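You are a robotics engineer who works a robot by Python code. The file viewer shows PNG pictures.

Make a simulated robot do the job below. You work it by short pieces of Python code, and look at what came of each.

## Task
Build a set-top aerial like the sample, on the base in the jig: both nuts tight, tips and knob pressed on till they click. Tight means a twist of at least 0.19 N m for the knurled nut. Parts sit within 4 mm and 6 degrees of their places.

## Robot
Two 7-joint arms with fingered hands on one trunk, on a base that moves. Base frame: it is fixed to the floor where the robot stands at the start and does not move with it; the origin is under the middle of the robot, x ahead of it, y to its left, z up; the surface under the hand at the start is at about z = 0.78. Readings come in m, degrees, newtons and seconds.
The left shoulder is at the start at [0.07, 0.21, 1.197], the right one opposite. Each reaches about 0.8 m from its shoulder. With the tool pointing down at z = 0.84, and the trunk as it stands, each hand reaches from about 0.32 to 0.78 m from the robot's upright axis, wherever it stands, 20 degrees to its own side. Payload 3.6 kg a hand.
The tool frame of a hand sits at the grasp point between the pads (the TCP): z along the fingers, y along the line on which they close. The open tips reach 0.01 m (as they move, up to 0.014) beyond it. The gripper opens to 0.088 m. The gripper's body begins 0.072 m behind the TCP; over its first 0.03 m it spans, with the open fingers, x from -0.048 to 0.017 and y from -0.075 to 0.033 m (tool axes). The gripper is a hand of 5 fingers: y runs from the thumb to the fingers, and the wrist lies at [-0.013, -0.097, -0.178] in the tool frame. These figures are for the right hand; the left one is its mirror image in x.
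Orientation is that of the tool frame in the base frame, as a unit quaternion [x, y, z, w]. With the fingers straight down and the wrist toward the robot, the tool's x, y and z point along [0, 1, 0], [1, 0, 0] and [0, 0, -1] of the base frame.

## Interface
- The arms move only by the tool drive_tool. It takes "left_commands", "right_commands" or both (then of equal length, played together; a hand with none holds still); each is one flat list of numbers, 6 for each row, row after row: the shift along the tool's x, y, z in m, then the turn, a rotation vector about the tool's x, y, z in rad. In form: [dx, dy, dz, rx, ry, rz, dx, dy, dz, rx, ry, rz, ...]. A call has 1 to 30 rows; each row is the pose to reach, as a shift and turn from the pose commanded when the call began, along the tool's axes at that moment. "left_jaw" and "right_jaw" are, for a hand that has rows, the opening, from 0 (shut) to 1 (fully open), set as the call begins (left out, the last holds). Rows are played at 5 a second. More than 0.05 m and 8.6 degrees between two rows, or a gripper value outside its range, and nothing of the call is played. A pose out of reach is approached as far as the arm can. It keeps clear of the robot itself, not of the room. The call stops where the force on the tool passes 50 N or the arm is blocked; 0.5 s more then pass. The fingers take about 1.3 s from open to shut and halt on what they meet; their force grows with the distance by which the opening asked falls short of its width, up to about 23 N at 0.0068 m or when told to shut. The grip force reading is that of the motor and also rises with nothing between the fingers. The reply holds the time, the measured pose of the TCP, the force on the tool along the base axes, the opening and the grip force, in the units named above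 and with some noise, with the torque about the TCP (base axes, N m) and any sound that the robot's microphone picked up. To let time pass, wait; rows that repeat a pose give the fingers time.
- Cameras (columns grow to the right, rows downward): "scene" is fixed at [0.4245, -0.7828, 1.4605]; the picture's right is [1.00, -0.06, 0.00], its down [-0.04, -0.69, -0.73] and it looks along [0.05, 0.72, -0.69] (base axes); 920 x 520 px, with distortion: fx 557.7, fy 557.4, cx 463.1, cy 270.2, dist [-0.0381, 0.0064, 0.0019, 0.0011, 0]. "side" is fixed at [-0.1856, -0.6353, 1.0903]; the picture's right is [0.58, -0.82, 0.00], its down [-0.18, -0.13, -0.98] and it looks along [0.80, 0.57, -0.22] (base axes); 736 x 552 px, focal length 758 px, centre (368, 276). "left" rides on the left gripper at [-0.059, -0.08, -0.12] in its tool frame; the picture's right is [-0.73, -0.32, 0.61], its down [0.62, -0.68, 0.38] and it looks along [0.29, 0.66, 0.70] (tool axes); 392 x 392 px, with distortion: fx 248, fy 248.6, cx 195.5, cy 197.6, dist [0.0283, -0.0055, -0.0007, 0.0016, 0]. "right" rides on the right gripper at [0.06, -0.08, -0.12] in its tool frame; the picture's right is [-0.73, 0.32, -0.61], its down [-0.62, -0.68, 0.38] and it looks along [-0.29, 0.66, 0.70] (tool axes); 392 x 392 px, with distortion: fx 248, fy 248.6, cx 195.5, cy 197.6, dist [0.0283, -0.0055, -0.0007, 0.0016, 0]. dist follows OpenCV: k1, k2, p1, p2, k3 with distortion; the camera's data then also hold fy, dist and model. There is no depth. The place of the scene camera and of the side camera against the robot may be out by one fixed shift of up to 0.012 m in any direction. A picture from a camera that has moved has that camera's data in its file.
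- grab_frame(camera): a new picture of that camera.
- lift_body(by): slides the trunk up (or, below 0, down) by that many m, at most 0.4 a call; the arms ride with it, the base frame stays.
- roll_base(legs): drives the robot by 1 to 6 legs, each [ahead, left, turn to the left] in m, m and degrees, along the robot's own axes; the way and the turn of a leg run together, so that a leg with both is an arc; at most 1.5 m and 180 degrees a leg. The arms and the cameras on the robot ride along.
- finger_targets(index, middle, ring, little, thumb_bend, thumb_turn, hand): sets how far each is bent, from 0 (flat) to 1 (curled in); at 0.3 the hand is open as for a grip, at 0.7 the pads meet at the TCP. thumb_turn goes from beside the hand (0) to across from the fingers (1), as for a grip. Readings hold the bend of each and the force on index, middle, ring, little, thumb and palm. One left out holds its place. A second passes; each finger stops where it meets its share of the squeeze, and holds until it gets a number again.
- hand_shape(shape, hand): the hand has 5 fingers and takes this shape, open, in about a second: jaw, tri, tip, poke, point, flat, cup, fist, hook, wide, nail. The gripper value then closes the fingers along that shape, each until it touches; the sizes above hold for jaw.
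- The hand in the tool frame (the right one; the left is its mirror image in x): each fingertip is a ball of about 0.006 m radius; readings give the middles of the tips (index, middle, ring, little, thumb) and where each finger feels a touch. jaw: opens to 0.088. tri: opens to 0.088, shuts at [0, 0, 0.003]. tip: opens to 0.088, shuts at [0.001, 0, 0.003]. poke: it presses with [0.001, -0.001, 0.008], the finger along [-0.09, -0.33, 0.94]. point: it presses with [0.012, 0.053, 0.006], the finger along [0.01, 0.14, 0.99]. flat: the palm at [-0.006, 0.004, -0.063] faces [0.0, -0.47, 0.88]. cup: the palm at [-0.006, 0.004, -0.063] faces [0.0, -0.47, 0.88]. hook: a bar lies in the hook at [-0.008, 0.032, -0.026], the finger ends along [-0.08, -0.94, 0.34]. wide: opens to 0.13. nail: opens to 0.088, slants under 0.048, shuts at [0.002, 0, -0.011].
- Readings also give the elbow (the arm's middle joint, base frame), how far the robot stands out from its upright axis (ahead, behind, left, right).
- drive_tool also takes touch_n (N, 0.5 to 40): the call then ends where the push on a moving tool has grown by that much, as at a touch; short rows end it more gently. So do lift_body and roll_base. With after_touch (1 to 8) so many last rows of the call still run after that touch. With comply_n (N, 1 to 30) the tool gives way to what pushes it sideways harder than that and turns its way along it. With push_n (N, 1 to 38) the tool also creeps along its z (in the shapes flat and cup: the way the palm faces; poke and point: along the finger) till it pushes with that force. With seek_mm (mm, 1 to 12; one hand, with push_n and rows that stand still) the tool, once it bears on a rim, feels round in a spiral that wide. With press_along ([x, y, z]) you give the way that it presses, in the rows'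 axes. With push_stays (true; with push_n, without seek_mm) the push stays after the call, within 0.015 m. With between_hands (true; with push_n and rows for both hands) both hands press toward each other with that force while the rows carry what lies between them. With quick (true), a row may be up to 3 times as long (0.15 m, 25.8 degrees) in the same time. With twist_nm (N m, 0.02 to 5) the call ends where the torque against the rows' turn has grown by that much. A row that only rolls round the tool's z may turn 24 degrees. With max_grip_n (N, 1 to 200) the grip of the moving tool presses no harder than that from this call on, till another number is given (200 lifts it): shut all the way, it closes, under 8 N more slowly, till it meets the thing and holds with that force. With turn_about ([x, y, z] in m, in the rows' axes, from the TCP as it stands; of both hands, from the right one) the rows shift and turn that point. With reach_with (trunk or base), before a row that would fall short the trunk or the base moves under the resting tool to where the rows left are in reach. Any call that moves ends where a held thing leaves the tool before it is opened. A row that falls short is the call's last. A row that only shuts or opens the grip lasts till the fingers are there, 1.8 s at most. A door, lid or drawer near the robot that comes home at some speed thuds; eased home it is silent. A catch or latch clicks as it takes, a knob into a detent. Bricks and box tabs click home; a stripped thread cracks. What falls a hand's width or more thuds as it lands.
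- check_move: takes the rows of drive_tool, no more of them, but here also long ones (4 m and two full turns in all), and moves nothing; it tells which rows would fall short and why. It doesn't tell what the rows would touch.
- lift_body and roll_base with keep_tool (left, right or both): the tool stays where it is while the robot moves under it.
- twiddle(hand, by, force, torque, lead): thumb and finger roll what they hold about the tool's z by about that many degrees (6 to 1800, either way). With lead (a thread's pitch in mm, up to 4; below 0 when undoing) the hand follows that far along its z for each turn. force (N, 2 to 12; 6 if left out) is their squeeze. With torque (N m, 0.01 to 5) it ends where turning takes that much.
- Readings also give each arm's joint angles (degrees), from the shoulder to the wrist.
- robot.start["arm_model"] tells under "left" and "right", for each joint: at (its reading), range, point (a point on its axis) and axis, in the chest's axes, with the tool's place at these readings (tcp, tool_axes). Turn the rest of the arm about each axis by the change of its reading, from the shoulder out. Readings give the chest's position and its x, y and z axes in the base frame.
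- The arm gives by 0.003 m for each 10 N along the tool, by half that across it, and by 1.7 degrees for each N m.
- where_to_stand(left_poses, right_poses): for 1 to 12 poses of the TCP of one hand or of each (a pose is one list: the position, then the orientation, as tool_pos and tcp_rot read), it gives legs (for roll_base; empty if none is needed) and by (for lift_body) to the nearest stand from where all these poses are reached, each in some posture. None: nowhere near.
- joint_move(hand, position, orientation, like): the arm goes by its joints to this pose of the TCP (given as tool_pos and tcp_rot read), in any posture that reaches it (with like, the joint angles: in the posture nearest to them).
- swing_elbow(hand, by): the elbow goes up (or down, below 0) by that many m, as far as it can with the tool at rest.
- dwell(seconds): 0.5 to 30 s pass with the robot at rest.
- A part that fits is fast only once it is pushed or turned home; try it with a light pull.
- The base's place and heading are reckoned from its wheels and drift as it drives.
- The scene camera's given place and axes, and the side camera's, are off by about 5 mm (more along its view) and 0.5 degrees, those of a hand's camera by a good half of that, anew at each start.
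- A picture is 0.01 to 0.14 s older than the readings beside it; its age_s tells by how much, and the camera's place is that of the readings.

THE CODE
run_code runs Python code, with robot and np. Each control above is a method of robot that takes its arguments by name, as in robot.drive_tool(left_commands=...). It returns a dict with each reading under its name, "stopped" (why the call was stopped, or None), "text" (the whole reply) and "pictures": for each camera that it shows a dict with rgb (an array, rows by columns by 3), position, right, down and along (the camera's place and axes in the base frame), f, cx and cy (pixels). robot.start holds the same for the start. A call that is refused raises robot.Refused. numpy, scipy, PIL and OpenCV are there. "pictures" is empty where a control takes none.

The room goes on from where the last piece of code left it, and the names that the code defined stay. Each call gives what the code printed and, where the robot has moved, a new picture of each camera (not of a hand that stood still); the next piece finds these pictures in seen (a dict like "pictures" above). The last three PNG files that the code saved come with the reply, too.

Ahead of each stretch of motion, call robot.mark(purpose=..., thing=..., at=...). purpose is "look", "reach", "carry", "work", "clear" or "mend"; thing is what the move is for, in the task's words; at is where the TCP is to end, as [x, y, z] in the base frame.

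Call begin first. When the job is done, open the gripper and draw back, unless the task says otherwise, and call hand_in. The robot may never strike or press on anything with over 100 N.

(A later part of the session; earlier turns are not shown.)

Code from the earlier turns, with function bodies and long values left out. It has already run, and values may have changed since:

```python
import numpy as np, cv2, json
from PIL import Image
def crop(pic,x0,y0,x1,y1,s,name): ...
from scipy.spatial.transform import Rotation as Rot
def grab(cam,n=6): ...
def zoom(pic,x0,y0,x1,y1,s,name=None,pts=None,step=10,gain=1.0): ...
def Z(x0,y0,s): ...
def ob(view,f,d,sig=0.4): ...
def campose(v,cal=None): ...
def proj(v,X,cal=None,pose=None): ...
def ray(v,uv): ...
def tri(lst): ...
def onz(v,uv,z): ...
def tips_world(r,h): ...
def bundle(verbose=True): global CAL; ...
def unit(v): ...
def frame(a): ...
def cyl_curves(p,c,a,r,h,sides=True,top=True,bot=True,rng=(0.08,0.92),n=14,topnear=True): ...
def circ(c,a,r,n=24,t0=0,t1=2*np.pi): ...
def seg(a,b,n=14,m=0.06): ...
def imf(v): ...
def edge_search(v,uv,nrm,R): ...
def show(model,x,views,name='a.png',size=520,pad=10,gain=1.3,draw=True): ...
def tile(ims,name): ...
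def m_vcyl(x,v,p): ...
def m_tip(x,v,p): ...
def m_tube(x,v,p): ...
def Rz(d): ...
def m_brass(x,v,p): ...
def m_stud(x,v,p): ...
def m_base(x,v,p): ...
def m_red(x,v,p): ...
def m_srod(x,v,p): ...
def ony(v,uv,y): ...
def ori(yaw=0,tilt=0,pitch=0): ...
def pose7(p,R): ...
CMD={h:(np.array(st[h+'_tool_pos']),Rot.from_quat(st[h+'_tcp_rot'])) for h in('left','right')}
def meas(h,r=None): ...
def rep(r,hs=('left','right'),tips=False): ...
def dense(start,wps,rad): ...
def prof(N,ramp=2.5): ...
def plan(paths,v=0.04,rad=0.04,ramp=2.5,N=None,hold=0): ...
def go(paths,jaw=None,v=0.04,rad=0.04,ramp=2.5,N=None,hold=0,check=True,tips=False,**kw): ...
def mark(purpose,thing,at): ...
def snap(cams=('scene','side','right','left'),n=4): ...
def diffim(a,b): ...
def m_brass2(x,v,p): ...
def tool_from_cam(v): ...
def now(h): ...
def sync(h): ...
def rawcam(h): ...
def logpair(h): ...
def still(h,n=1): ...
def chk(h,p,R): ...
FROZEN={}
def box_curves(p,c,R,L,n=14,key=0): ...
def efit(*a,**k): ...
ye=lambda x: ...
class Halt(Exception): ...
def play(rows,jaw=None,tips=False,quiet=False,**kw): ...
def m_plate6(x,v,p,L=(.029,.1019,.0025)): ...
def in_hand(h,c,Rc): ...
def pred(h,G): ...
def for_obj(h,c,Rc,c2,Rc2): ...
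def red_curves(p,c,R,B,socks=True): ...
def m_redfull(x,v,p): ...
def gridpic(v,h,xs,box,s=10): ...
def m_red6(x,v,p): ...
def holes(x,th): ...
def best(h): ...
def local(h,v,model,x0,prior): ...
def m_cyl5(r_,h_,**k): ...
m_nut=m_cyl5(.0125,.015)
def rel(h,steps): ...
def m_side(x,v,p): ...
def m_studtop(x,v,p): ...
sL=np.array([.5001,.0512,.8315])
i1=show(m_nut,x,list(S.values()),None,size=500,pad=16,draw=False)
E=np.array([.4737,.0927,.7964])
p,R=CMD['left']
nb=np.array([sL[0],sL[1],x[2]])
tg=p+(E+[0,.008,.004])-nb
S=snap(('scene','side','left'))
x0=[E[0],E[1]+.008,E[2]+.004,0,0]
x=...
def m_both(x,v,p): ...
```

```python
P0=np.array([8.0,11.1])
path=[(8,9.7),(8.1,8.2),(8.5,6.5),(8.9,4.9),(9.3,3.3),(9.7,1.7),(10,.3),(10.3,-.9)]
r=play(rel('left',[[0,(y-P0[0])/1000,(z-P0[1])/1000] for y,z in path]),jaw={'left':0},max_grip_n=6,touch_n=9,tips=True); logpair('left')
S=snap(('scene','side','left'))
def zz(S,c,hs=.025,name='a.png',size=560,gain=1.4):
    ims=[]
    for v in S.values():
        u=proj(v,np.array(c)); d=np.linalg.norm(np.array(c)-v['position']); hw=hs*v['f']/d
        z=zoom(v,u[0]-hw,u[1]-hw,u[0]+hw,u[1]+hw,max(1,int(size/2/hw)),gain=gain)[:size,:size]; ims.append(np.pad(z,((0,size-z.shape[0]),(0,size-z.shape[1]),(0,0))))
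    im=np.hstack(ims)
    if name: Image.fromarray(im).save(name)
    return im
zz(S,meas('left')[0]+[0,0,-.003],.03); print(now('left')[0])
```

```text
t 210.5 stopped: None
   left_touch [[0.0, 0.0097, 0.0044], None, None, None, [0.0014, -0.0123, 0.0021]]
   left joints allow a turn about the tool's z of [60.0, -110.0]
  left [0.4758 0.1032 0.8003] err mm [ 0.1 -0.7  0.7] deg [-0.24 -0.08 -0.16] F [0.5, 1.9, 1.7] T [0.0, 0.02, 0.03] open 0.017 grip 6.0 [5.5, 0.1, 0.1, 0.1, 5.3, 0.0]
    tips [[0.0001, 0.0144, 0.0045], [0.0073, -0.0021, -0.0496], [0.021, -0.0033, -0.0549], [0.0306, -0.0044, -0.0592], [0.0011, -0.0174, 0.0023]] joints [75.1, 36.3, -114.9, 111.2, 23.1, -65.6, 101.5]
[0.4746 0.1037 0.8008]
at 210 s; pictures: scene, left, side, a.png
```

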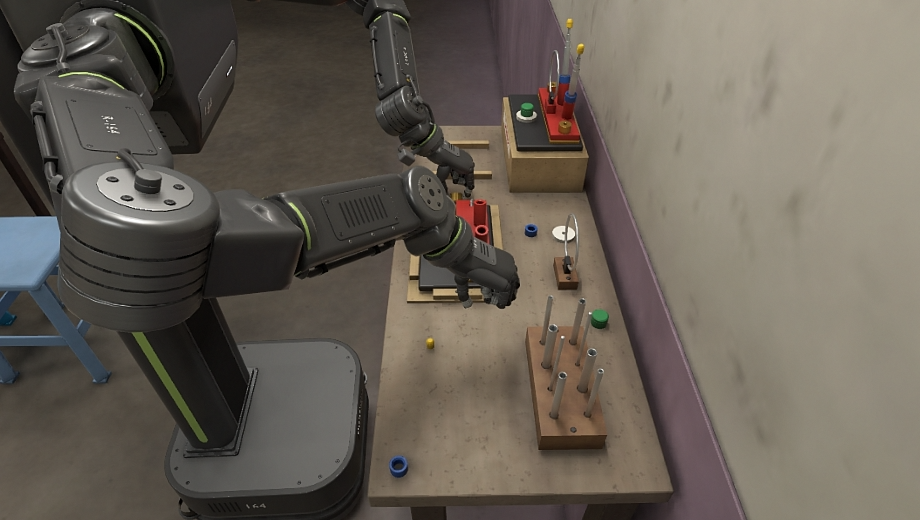

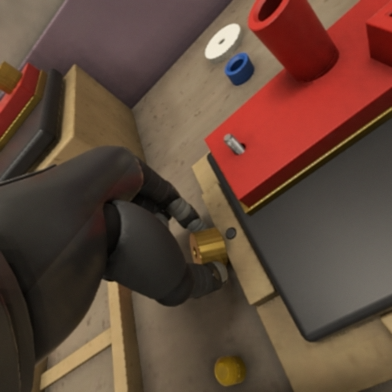

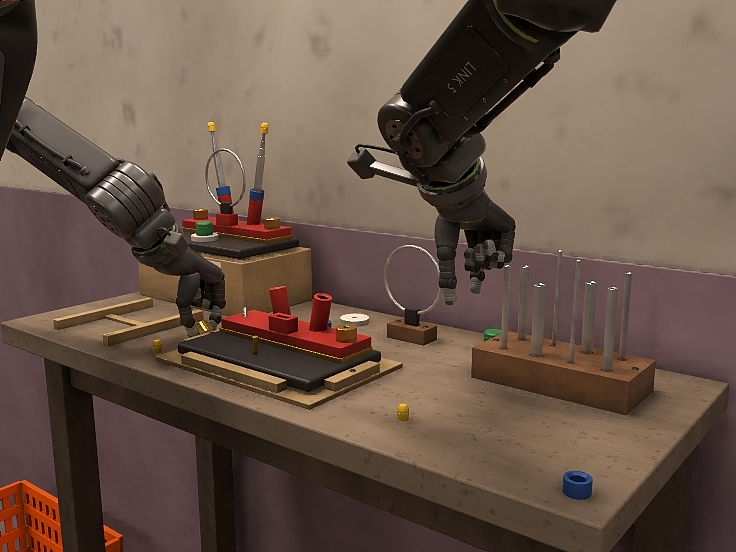

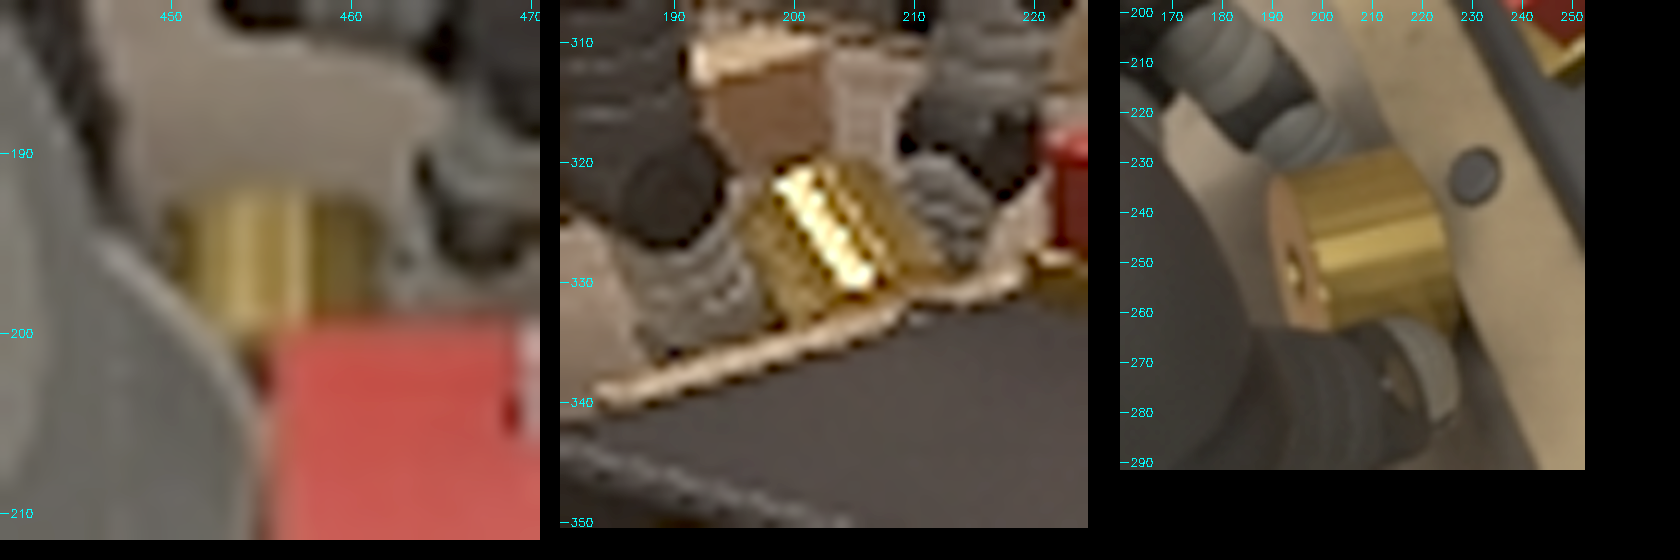

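```python
def m_nutroll(x,v,p):
    a=Rot.from_euler('x',-x[3]*1000,degrees=True).apply([0,0,1]); c=np.array(x[:3]); k=('nr',p.tobytes())
    if k not in FROZEN: FROZEN[k]=1 if (p-c)@a>0 else -1
    a=a*FROZEN[k]; return cyl_curves(p,c-a*.0075,a,.0125,.015,n=6)
x=efit(m_nutroll,[.4742,.1025,.7965,.045],[S['side'],S['left']],Rs=(4,3,2,1.5)); print(((x[:3]-E)*1000).round(1),x[3]*1000)
i1=show(m_nutroll,x,list(S.values()),None,size=450)
r=play(rel('left',[[0,y/1000,z/1000] for y,z in[(-.3,-1.2),(-.4,-2.3),(0,-3.2),(1.5,-4),(3.2,-4.7),(5,-5.2),(6.5,-5.5)]]),touch_n=9,tips=True); logpair('left')
S=snap(('scene','side','left'))
x=efit(m_nutroll,[.4742,meas('left')[0][1]-.001,.7935,.08],[S['side'],S['left']],Rs=(5,3,2,1.5)); print(((x[:3]-E)*1000).round(1),x[3]*1000)
tile([i1,show(m_nutroll,x,list(S.values()),None,size=450)],'a.png'); print(now('left')[0])
```

```text
[-0.6 11.5  1.3] 46.75349694309746
t 212.3 stopped: None
   left_touch [[0.0002, 0.01, 0.0025], None, None, None, [-0.0018, -0.0125, 0.0014]]
   left joints allow a turn about the tool's z of [60.0, -110.0]
  left [0.4765 0.1092 0.7942] err mm [ 0.8 -1.2  0.1] deg [-0.41 -0.08 -0.32] F [-0.3, 0.1, 3.6] T [-0.02, 0.03, 0.04] open 0.0188 grip 6.0 [5.9, 0.0, 0.0, 0.0, 6.4, 0.1]
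    tips [[0.0002, 0.013, 0.0031], [0.0073, -0.0021, -0.0496], [0.021, -0.0033, -0.0549], [0.0306, -0.0044, -0.0592], [-0.0019, -0.0181, 0.0023]] joints [74.4, 37.1, -115.1, 110.6, 22.1, -64.3, 101.3]
[-0.2 15.2 -2.5] 72.39546056712555
[0.4756 0.1094 0.7948]
at 212 s; pictures: scene, left, side, a.png
```

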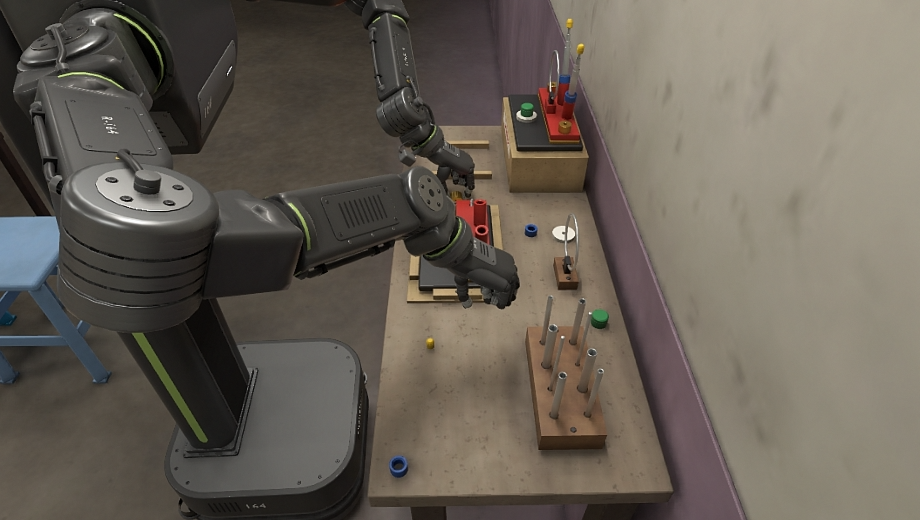

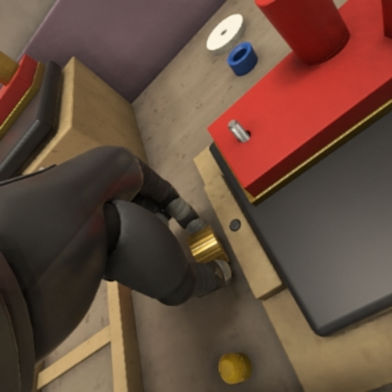

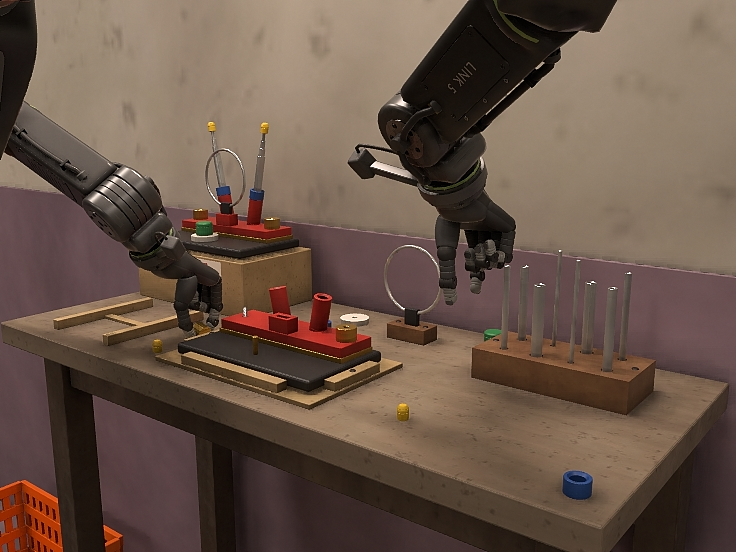

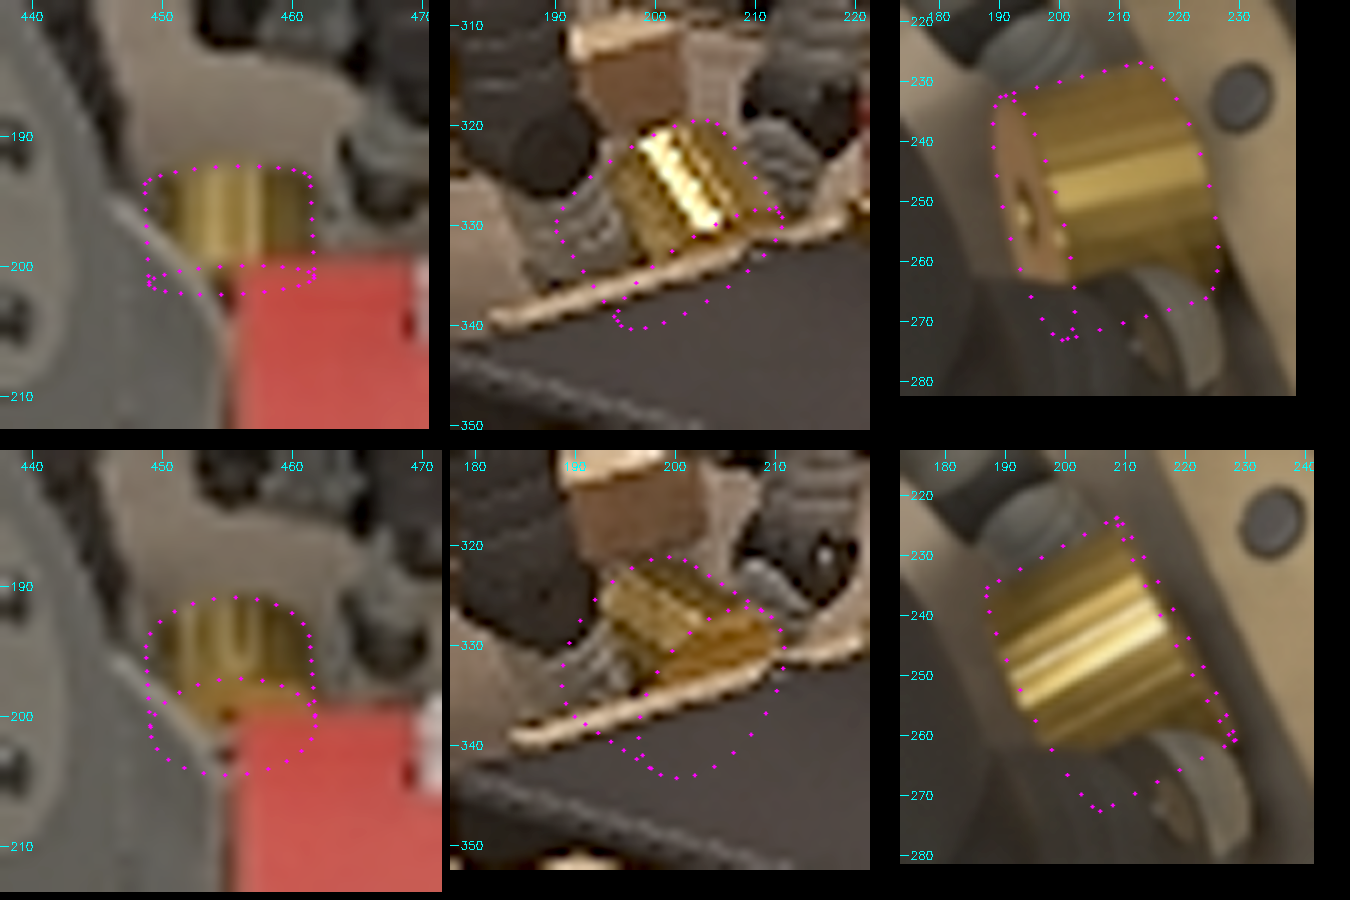

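```python
steps=[(1.8,-.6,0),(3.6,-1.3,-2),(5.4,-.9,-6),(7.2,-.3,-10),(9,.1,-14),(10.9,.2,-18),(12.8,0,-22),(14.8,-.4,-25)]
rows=rel('left',[[0,y/1000,z/1000,a,0,0] for y,z,a in steps])
print(robot.check_move(left_commands=[float(a) for a in rows['left'].ravel()])['text'][:300])
r=play(rows,touch_n=9,tips=True); logpair('left')
S=snap(('scene','side','left'))
x=efit(m_nutroll,[.4742,meas('left')[0][1]-.001,.794,.135],list(S.values()),Rs=(5,3,2,1.5)); print(((x[:3]-E)*1000).round(1),x[3]*1000)
show(m_nutroll,x,list(S.values()),'a.png',size=550); print(now('left')[0])
```

```text
every row is in reach
left fingertips at the last pose, as now bent (base frame): [[0.488, 0.124, 0.791], [0.474, 0.152, 0.835], [0.473, 0.167, 0.835], [0.471, 0.178, 0.834], [0.457, 0.123, 0.792]]
t 214.9 stopped: None
   left_touch [[-0.0004, 0.0097, 0.0025], None, None, None, [-0.0008, -0.0129, 0.0032]]
   left joints allow a turn about the tool's z of [340.0, -160.0]
  left [0.4761 0.1267 0.7934] err mm [ 0.4  1.5 -0.3] deg [-0.16  0.09 -0.35] F [0.0, -1.1, 0.9] T [0.0, 0.02, -0.05] open 0.0182 grip 6.1 [6.1, 0.1, 0.0, 0.0, 6.1, 0.0]
    tips [[0.0, 0.0134, 0.0032], [0.0073, -0.0021, -0.0496], [0.021, -0.0033, -0.0549], [0.0306, -0.0044, -0.0592], [0.0001, -0.0168, 0.0028]] joints [66.9, 51.6, -109.7, 109.1, 11.4, -34.2, 111.4]
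[-0.2 33.5 -4. ] 125.6118249537977
[0.476  0.1267 0.7929]
at 215 s; pictures: scene, left, side, a.png
```

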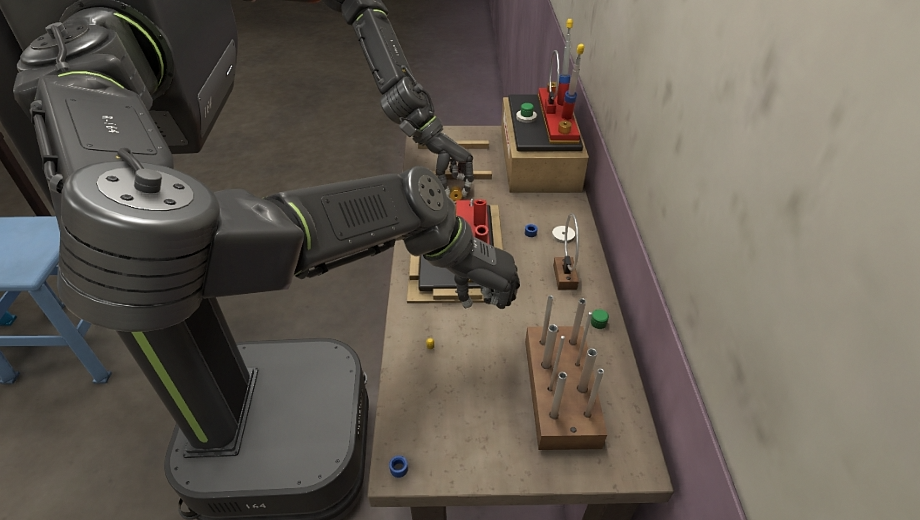

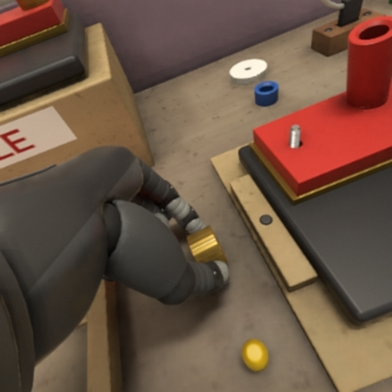

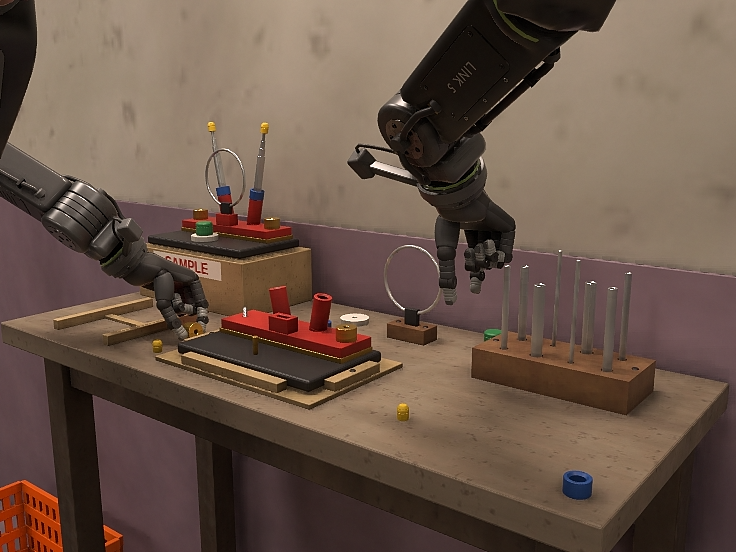

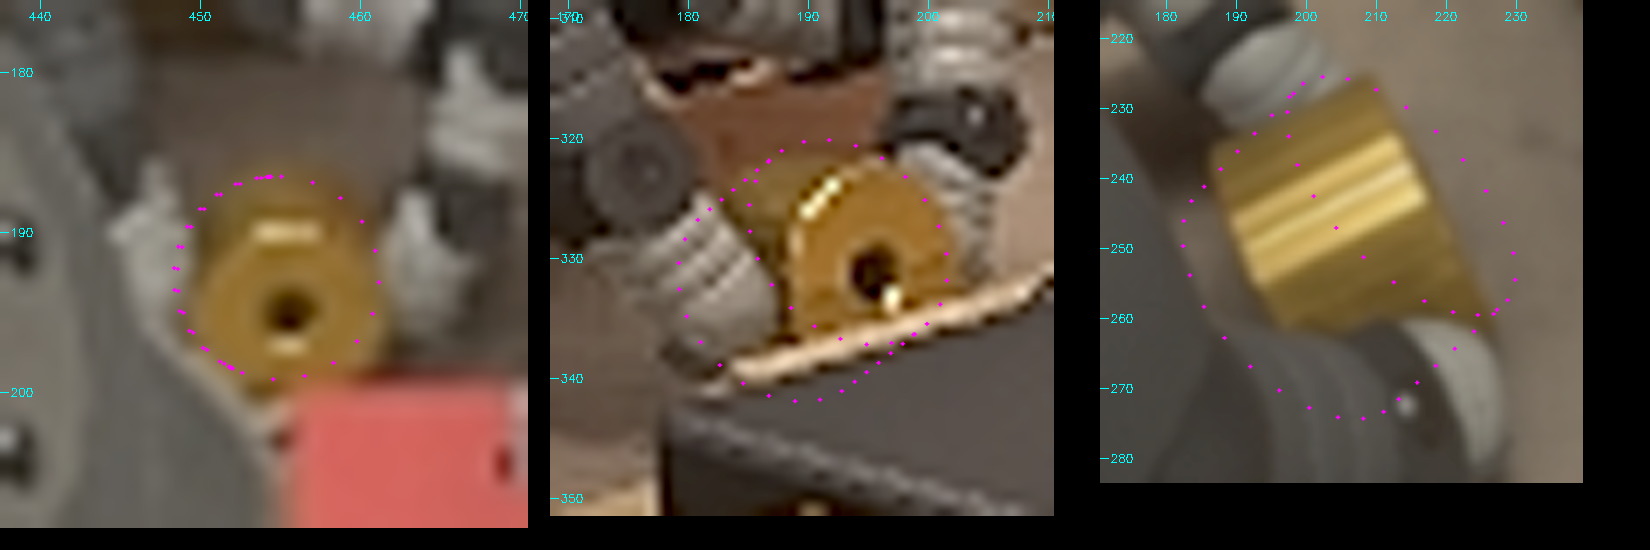

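```python
r=play(rel('left',[[0,0,0]]*2),jaw={'left':.035})
p,R=CMD['left']
r=go({'left':[([p[0]-.0005,.1055,.8045],ori(0))]},N=6,ramp=1.5,tips=True); logpair('left')
S=snap(('scene','side','left'))
xn=efit(m_side,[.4745,.124,.09],list(S.values()),Rs=(5,3,2,1.5)); print(xn)
show(m_side,xn,list(S.values()),'a.png',size=550); print(now('left')[0])
```

```text
t 216.8 stopped: None
   left_mean force [0.0, -0.2, 0.15]
   right_mean force [0.07, 0.12, 0.03]
   left joints allow a turn about the tool's z of [340.0, -160.0]
  left [0.4763 0.1259 0.793 ] err mm [ 0.6  0.7 -0.7] deg [-0.16  0.09 -0.35] F [0.2, -0.1, 0.1] T [-0.01, 0.02, -0.01] open 0.0341 grip 0.2 [0.0, 0.0, 0.0, 0.0, 0.0, 0.0]
t 218.5 stopped: None
   left joints allow a turn about the tool's z of [60.0, -100.0]
  left [0.4749 0.106  0.8045] err mm [-0.3  0.5  0. ] deg [-0.08 -0.24 -0.24] F [-0.8, -0.5, 0.2] T [-0.02, -0.01, 0.05] open 0.0341 grip 0.1 [0.1, 0.0, 0.1, 0.0, 0.0, 0.0]
    tips [[-0.0008, 0.024, 0.003], [0.0069, -0.0038, -0.0401], [0.0212, -0.0052, -0.0467], [0.03, -0.007, -0.0523], [0.0001, -0.0239, 0.0032]] joints [76.1, 36.6, -115.5, 112.1, 23.5, -65.9, 101.7]
[0.4737 0.1232 0.0937]
[0.4757 0.1057 0.8044]
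at 218 s; pictures: scene, left, side, a.png
```

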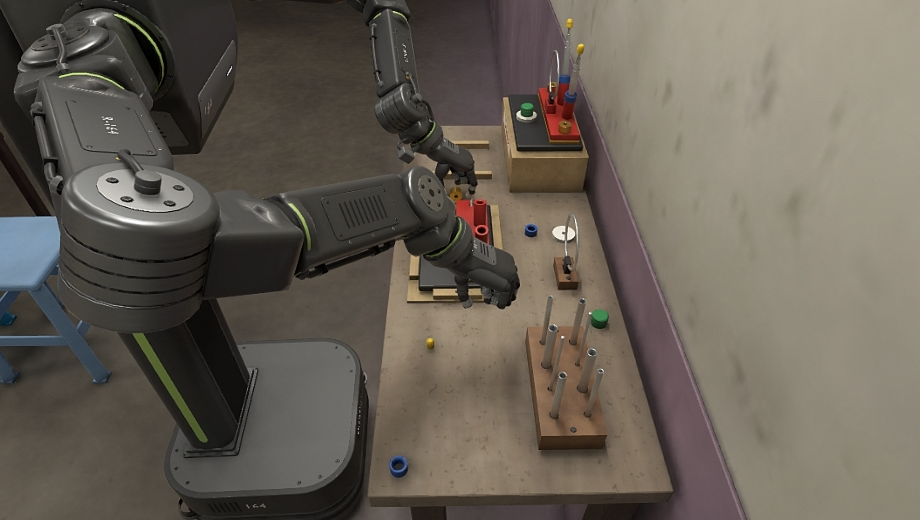

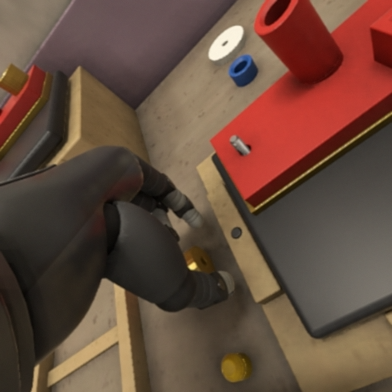

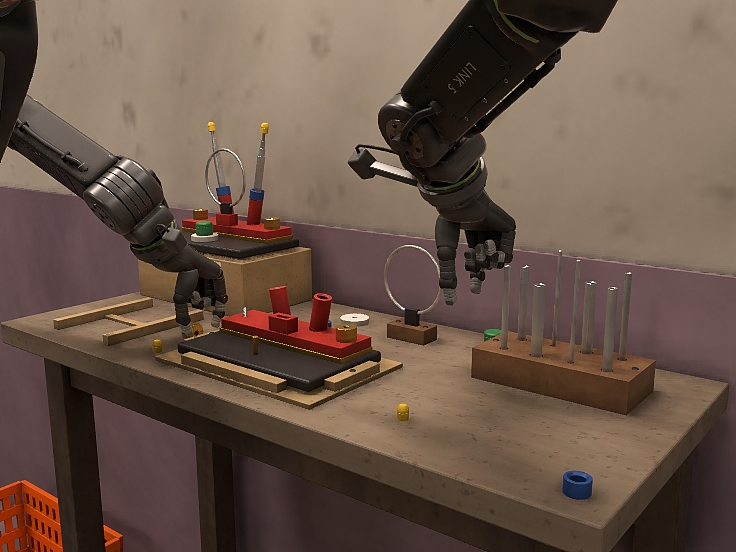

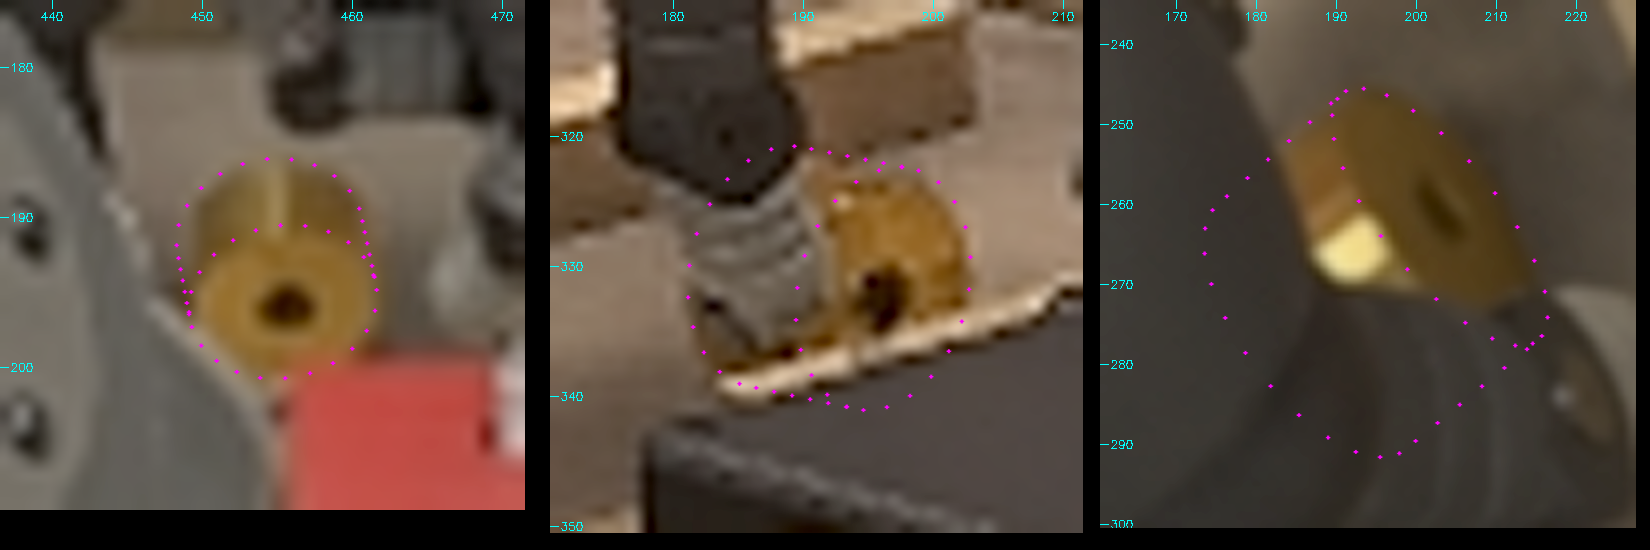

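```python
r=play(rel('left',[[-.0005,0,-.0005]]*2),jaw={'left':.002},quiet=True)
r=play(rel('left',[[-.0005*min(1,u/.01),u,z] for u,z in[(.002,0),(.0045,0),(.008,.002),(.012,.0045),(.016,.0062),(.019,.007),(.0215,.0075)]]),tips=True); logpair('left')
S=snap(('scene','side','left'))
zz(S,[.474,.138,.79],.035)
```

```text
t 221.9 stopped: None
   left joints allow a turn about the tool's z of [60.0, -100.0]
  left [0.4741 0.1256 0.8126] err mm [-0.1 -1.4  1.1] deg [-0.08 -0.24 -0.32] F [-0.1, 1.1, -0.2] T [-0.01, -0.01, 0.02] open 0.0008 grip 0.1 [0.0, 0.0, 0.0, 0.0, 0.0, 0.0]
    tips [[-0.0003, 0.0066, 0.0035], [0.0065, -0.0035, -0.0398], [0.0207, -0.0059, -0.0461], [0.03, -0.007, -0.0523], [0.0003, -0.008, 0.0032]] joints [77.6, 40.4, -116.5, 114.0, 23.3, -64.3, 100.7]
at 222 s; pictures: scene, left, side, a.png
```

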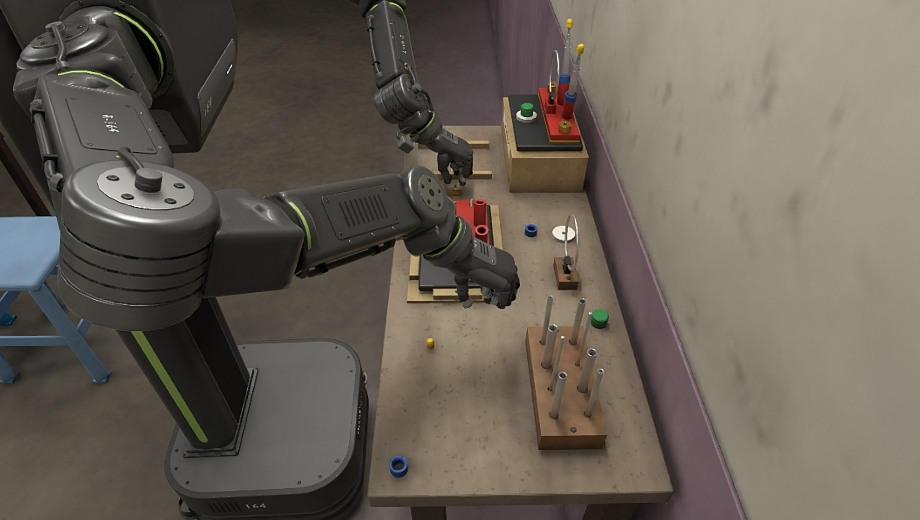

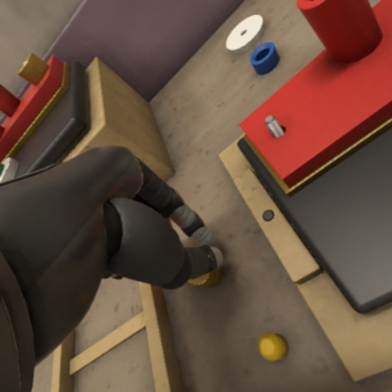

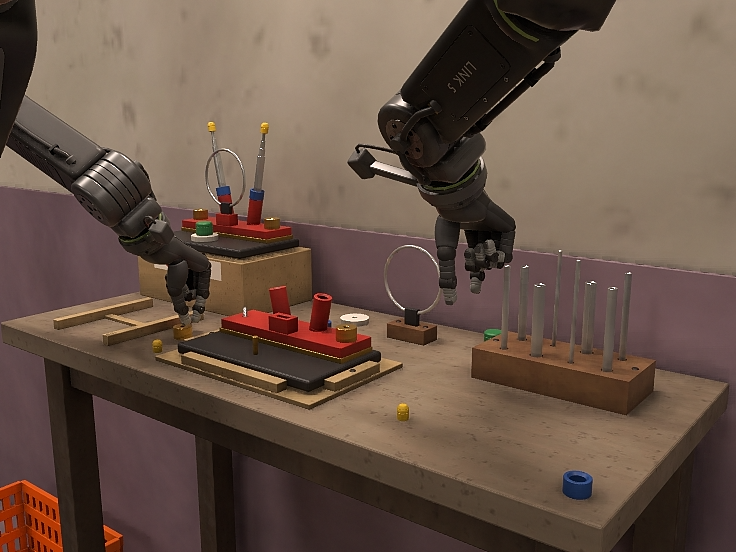

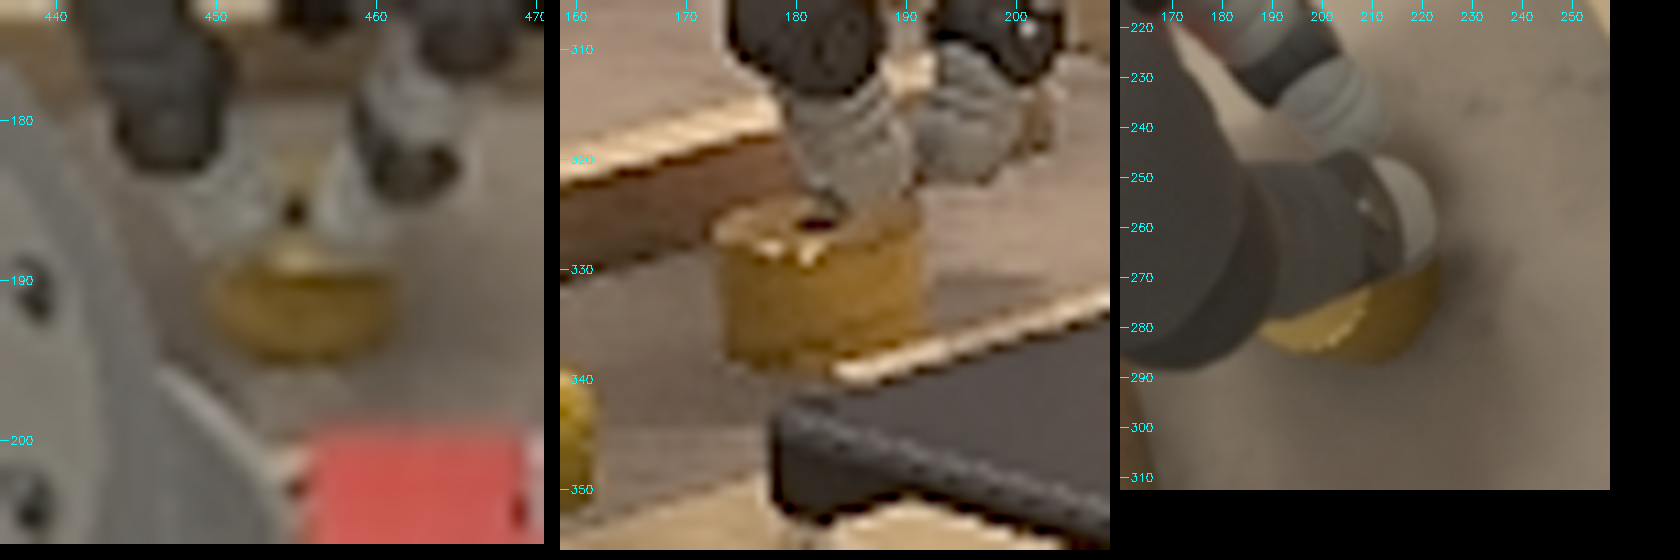

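```python
import inspect
S=snap(['scene','side','left','right'])
print(S.keys())
print(meas('left'))
```

```text
dict_keys(['scene', 'side', 'left', 'right'])
(array([0.4741, 0.1256, 0.8126]), Rotation.from_matrix(array([[ 0.0057,  1.    ,  0.0042],
                            [ 1.    , -0.0057, -0.0014],
                            [-0.0014,  0.0042, -1.    ]])))
at 222 s; pictures: none, as the robot has not moved
```

```python
views=[S['scene'],S['side'],S['left']]
try:
    x=efit(m_vcyl,[.474,.143,.0125,.0147],views,prior=[.01,.01,.0001,.0001])
    print(x)
except Exception as e:
    import traceback; traceback.print_exc()
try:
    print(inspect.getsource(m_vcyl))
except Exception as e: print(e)
zz(S,[.474,.143,.788],0.03,'a.png')
from PIL import Image
Image.fromarray(np.clip(S['scene']['rgb'],0,255).astype(np.uint8)).save('b.png')
```

```text
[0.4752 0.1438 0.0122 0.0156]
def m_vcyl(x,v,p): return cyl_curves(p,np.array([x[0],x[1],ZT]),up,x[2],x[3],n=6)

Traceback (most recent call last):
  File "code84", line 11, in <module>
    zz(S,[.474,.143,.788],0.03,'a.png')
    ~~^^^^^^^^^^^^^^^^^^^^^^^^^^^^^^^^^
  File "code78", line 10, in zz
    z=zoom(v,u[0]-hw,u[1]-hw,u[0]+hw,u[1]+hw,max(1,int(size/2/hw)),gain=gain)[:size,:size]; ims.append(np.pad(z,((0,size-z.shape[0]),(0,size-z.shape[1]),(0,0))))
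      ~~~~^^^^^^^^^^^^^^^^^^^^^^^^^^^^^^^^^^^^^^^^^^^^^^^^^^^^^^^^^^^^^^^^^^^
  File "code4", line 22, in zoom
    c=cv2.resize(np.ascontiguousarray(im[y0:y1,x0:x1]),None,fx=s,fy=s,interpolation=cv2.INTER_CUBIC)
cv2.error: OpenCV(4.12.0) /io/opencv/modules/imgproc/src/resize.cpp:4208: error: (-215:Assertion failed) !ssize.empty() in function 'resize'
at 222 s; pictures: none, as the robot has not moved
```

```python
zz({k:S[k] for k in ['scene','side','left']},[.475,.1438,.788],0.03,'a.png')
Image.fromarray(np.clip(S['scene']['rgb'],0,255).astype(np.uint8)).save('b.png')
```

```text
at 222 s; pictures: a.png, b.png
```

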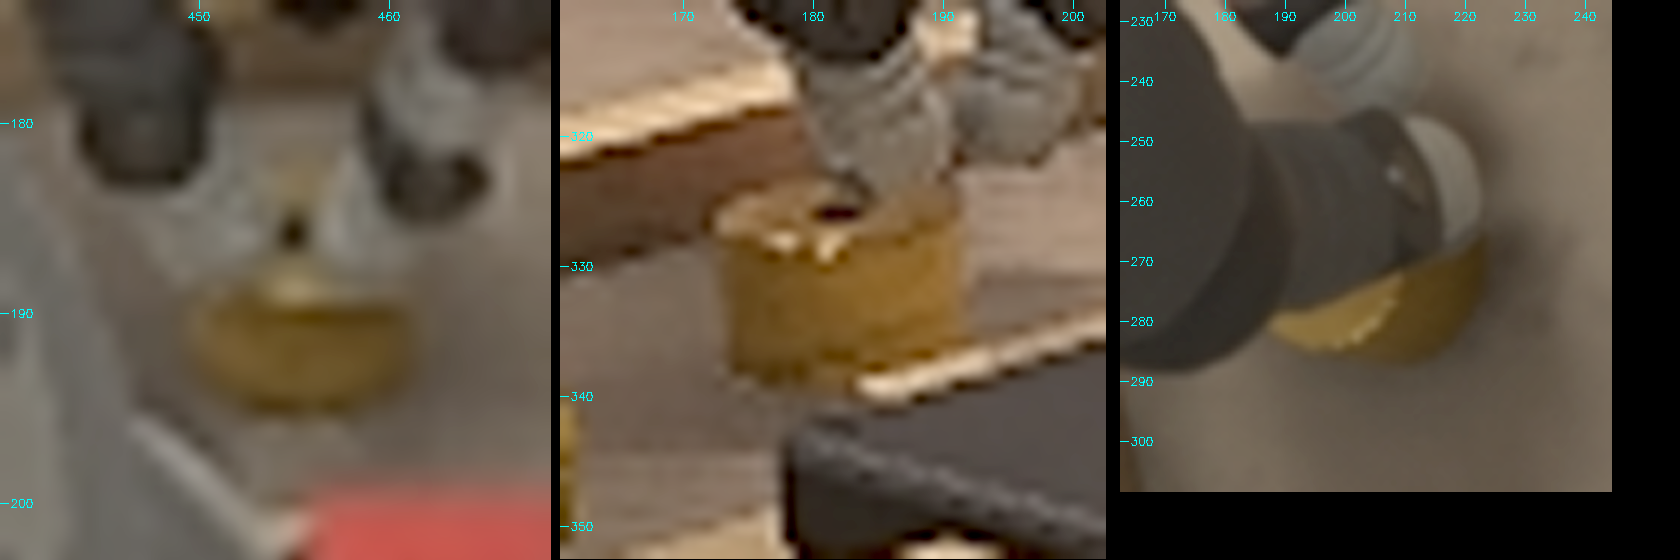

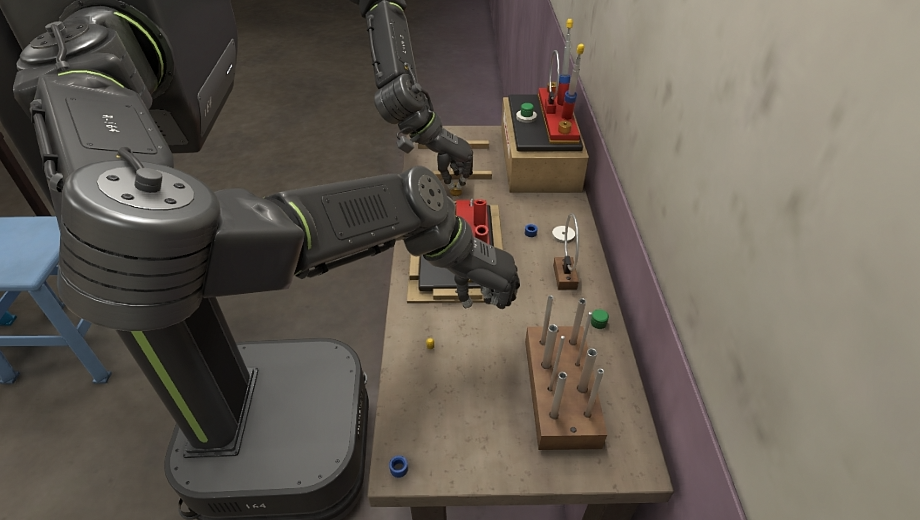

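```python
show(m_vcyl,x,[S['scene'],S['side'],S['left']],'a.png')
print(CMD['left'][0], now('left')[0], best('left')[0])
nx,ny=0.4750,0.1435
mark('reach','left knurled nut',[nx,ny,0.7925])
off=CMD['left'][0]-best('left')[0]
r=go({'left':[(np.array([nx,ny,0.8146]),ori(0),0.008),(np.array([nx,ny,0.803]),ori(0))]},jaw={'left':0.040},N=7,tips=True)
S=snap(['scene','side','left'])
x=efit(m_vcyl,[nx,ny,.0125,.0147],[S['scene'],S['side'],S['left']],prior=[.01,.01,.0001,.0001]); print(x, best('left')[0])
show(m_vcyl,x,[S['scene'],S['side'],S['left']],'a.png')
```

```text
[0.4742 0.127  0.8115] [0.4745 0.1259 0.8117] [0.4743 0.1258 0.8121]
t 223.8 stopped: None
   left joints allow a turn about the tool's z of [60.0, -100.0]
  left [0.4747 0.1417 0.8027] err mm [-0.3 -1.8 -0.3] deg [-0.08 -0.24 -0.32] F [-0.7, 0.4, 0.8] T [-0.02, 0.03, -0.03] open 0.0368 grip 0.2 [0.1, 0.0, 0.1, 0.0, 0.0, 0.1]
    tips [[0.0007, 0.0253, 0.0036], [0.0065, -0.0035, -0.0398], [0.0207, -0.0059, -0.0461], [0.03, -0.007, -0.0523], [-0.0001, -0.0269, 0.0032]] joints [76.4, 42.7, -116.8, 113.2, 21.5, -61.8, 99.9]
[0.4747 0.1438 0.0124 0.0153] [0.4745 0.1418 0.8024]
at 224 s; pictures: scene, left, side, a.png
```

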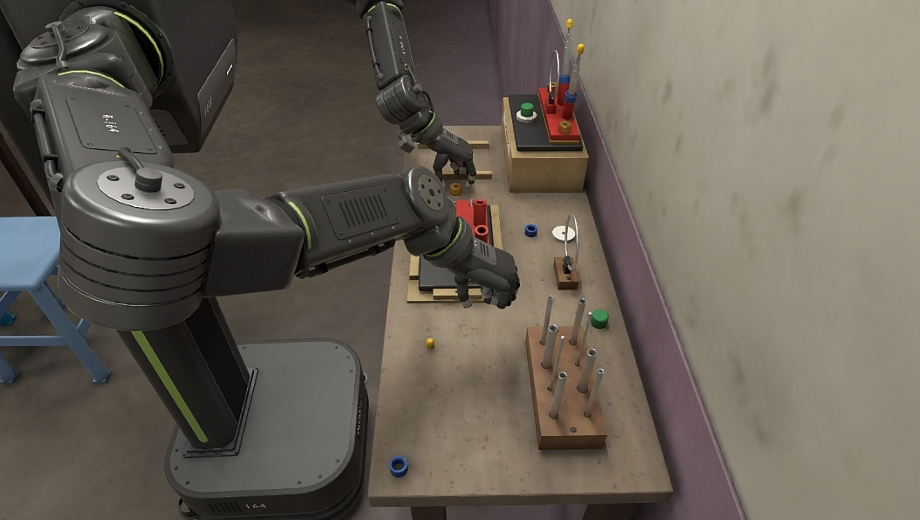

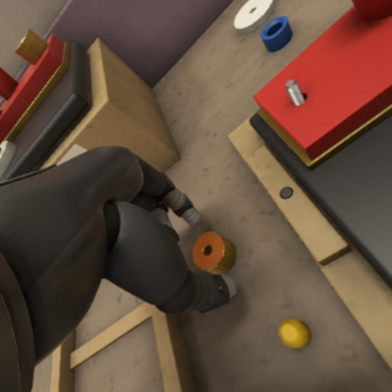

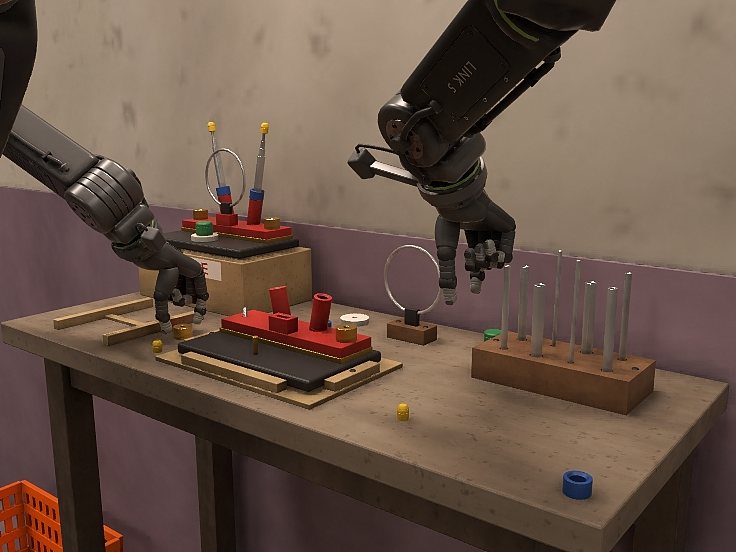

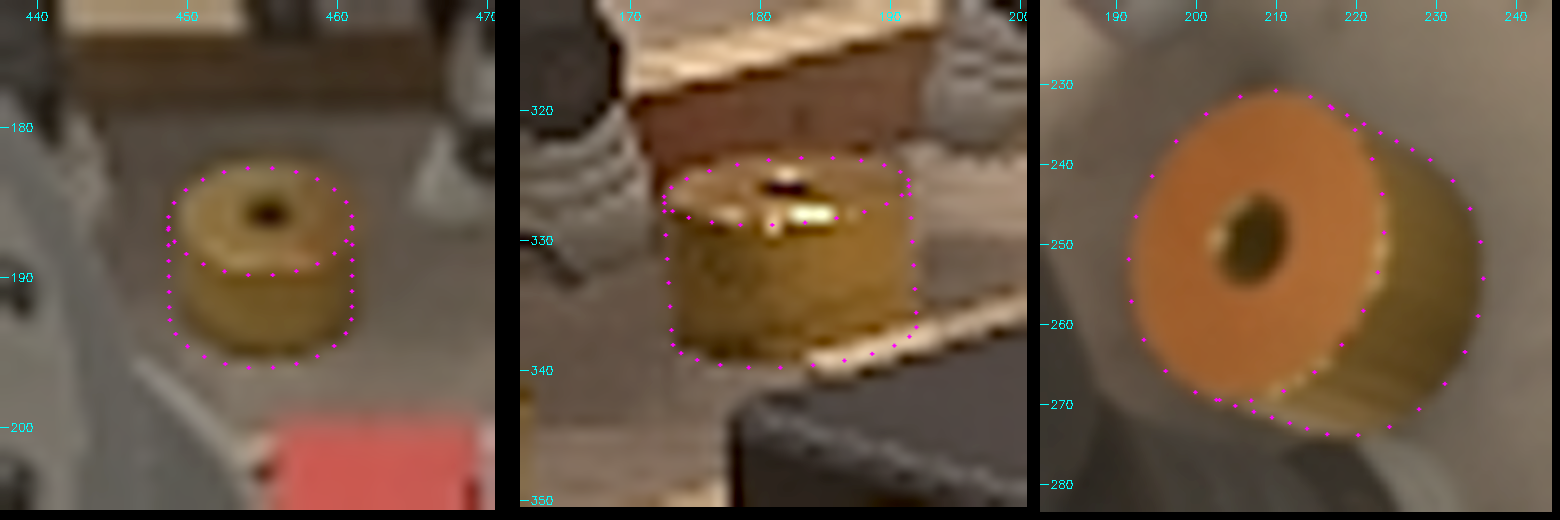

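```python
r=play(rel('left',[[0.0003,0.0012,-0.003],[0.0005,0.0018,-0.007],[0.0005,0.0018,-0.0102],[0.0005,0.0018,-0.0102]]),tips=True)
print(best('left')[0])
r=play(still('left',5),jaw={'left':0.0},max_grip_n=10,tips=True)
S=snap(['scene','side','left'])
x=efit(m_vcyl,[nx,ny,.0125,.0147],[S['scene'],S['side'],S['left']],prior=[.01,.01,.0001,.0001]); print(x, best('left')[0])
show(m_vcyl,x,[S['scene'],S['side'],S['left']],'a.png')
```

```text
t 224.7 stopped: None
   left joints allow a turn about the tool's z of [60.0, -100.0]
  left [0.4759 0.145  0.7918] err mm [ 0.4 -0.3 -1. ] deg [-0.08 -0.08 -0.32] F [-0.4, -0.1, 0.4] T [0.01, 0.01, 0.01] open 0.0368 grip 0.0 [0.0, 0.0, 0.0, 0.1, 0.0, 0.0]
    tips [[0.0007, 0.0253, 0.0036], [0.0065, -0.0035, -0.0398], [0.0207, -0.0059, -0.0461], [0.03, -0.007, -0.0523], [-0.0001, -0.0269, 0.0032]] joints [74.9, 42.3, -116.8, 111.5, 20.3, -60.8, 100.2]
[0.4757 0.1444 0.7915]
t 226.8 stopped: None
   left_mean force [-0.04, 0.15, 0.12]
   left_touch [[-0.0001, 0.01, 0.0032], None, None, None, [0.0, -0.0137, 0.0028]]
   right_mean force [0.05, 0.23, -0.02]
   left joints allow a turn about the tool's z of [60.0, -100.0]
  left [0.4759 0.1452 0.7915] err mm [ 0.4 -0.1 -1.3] deg [-0.08 -0.08 -0.32] F [-1.1, 0.0, 0.1] T [0.0, -0.01, -0.03] open 0.0166 grip 10.0 [9.1, 0.0, 0.0, 0.0, 9.2, 0.0]
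    tips [[-0.0004, 0.013, 0.0037], [0.0073, -0.0025, -0.048], [0.0208, -0.0062, -0.0536], [0.0302, -0.006, -0.058], [-0.0001, -0.0179, 0.0017]] joints [74.9, 42.3, -116.8, 111.5, 20.3, -60.8, 100.2]
[0.4733 0.1441 0.0123 0.0153] [0.4758 0.1445 0.7912]
at 227 s; pictures: scene, left, side, a.png
```

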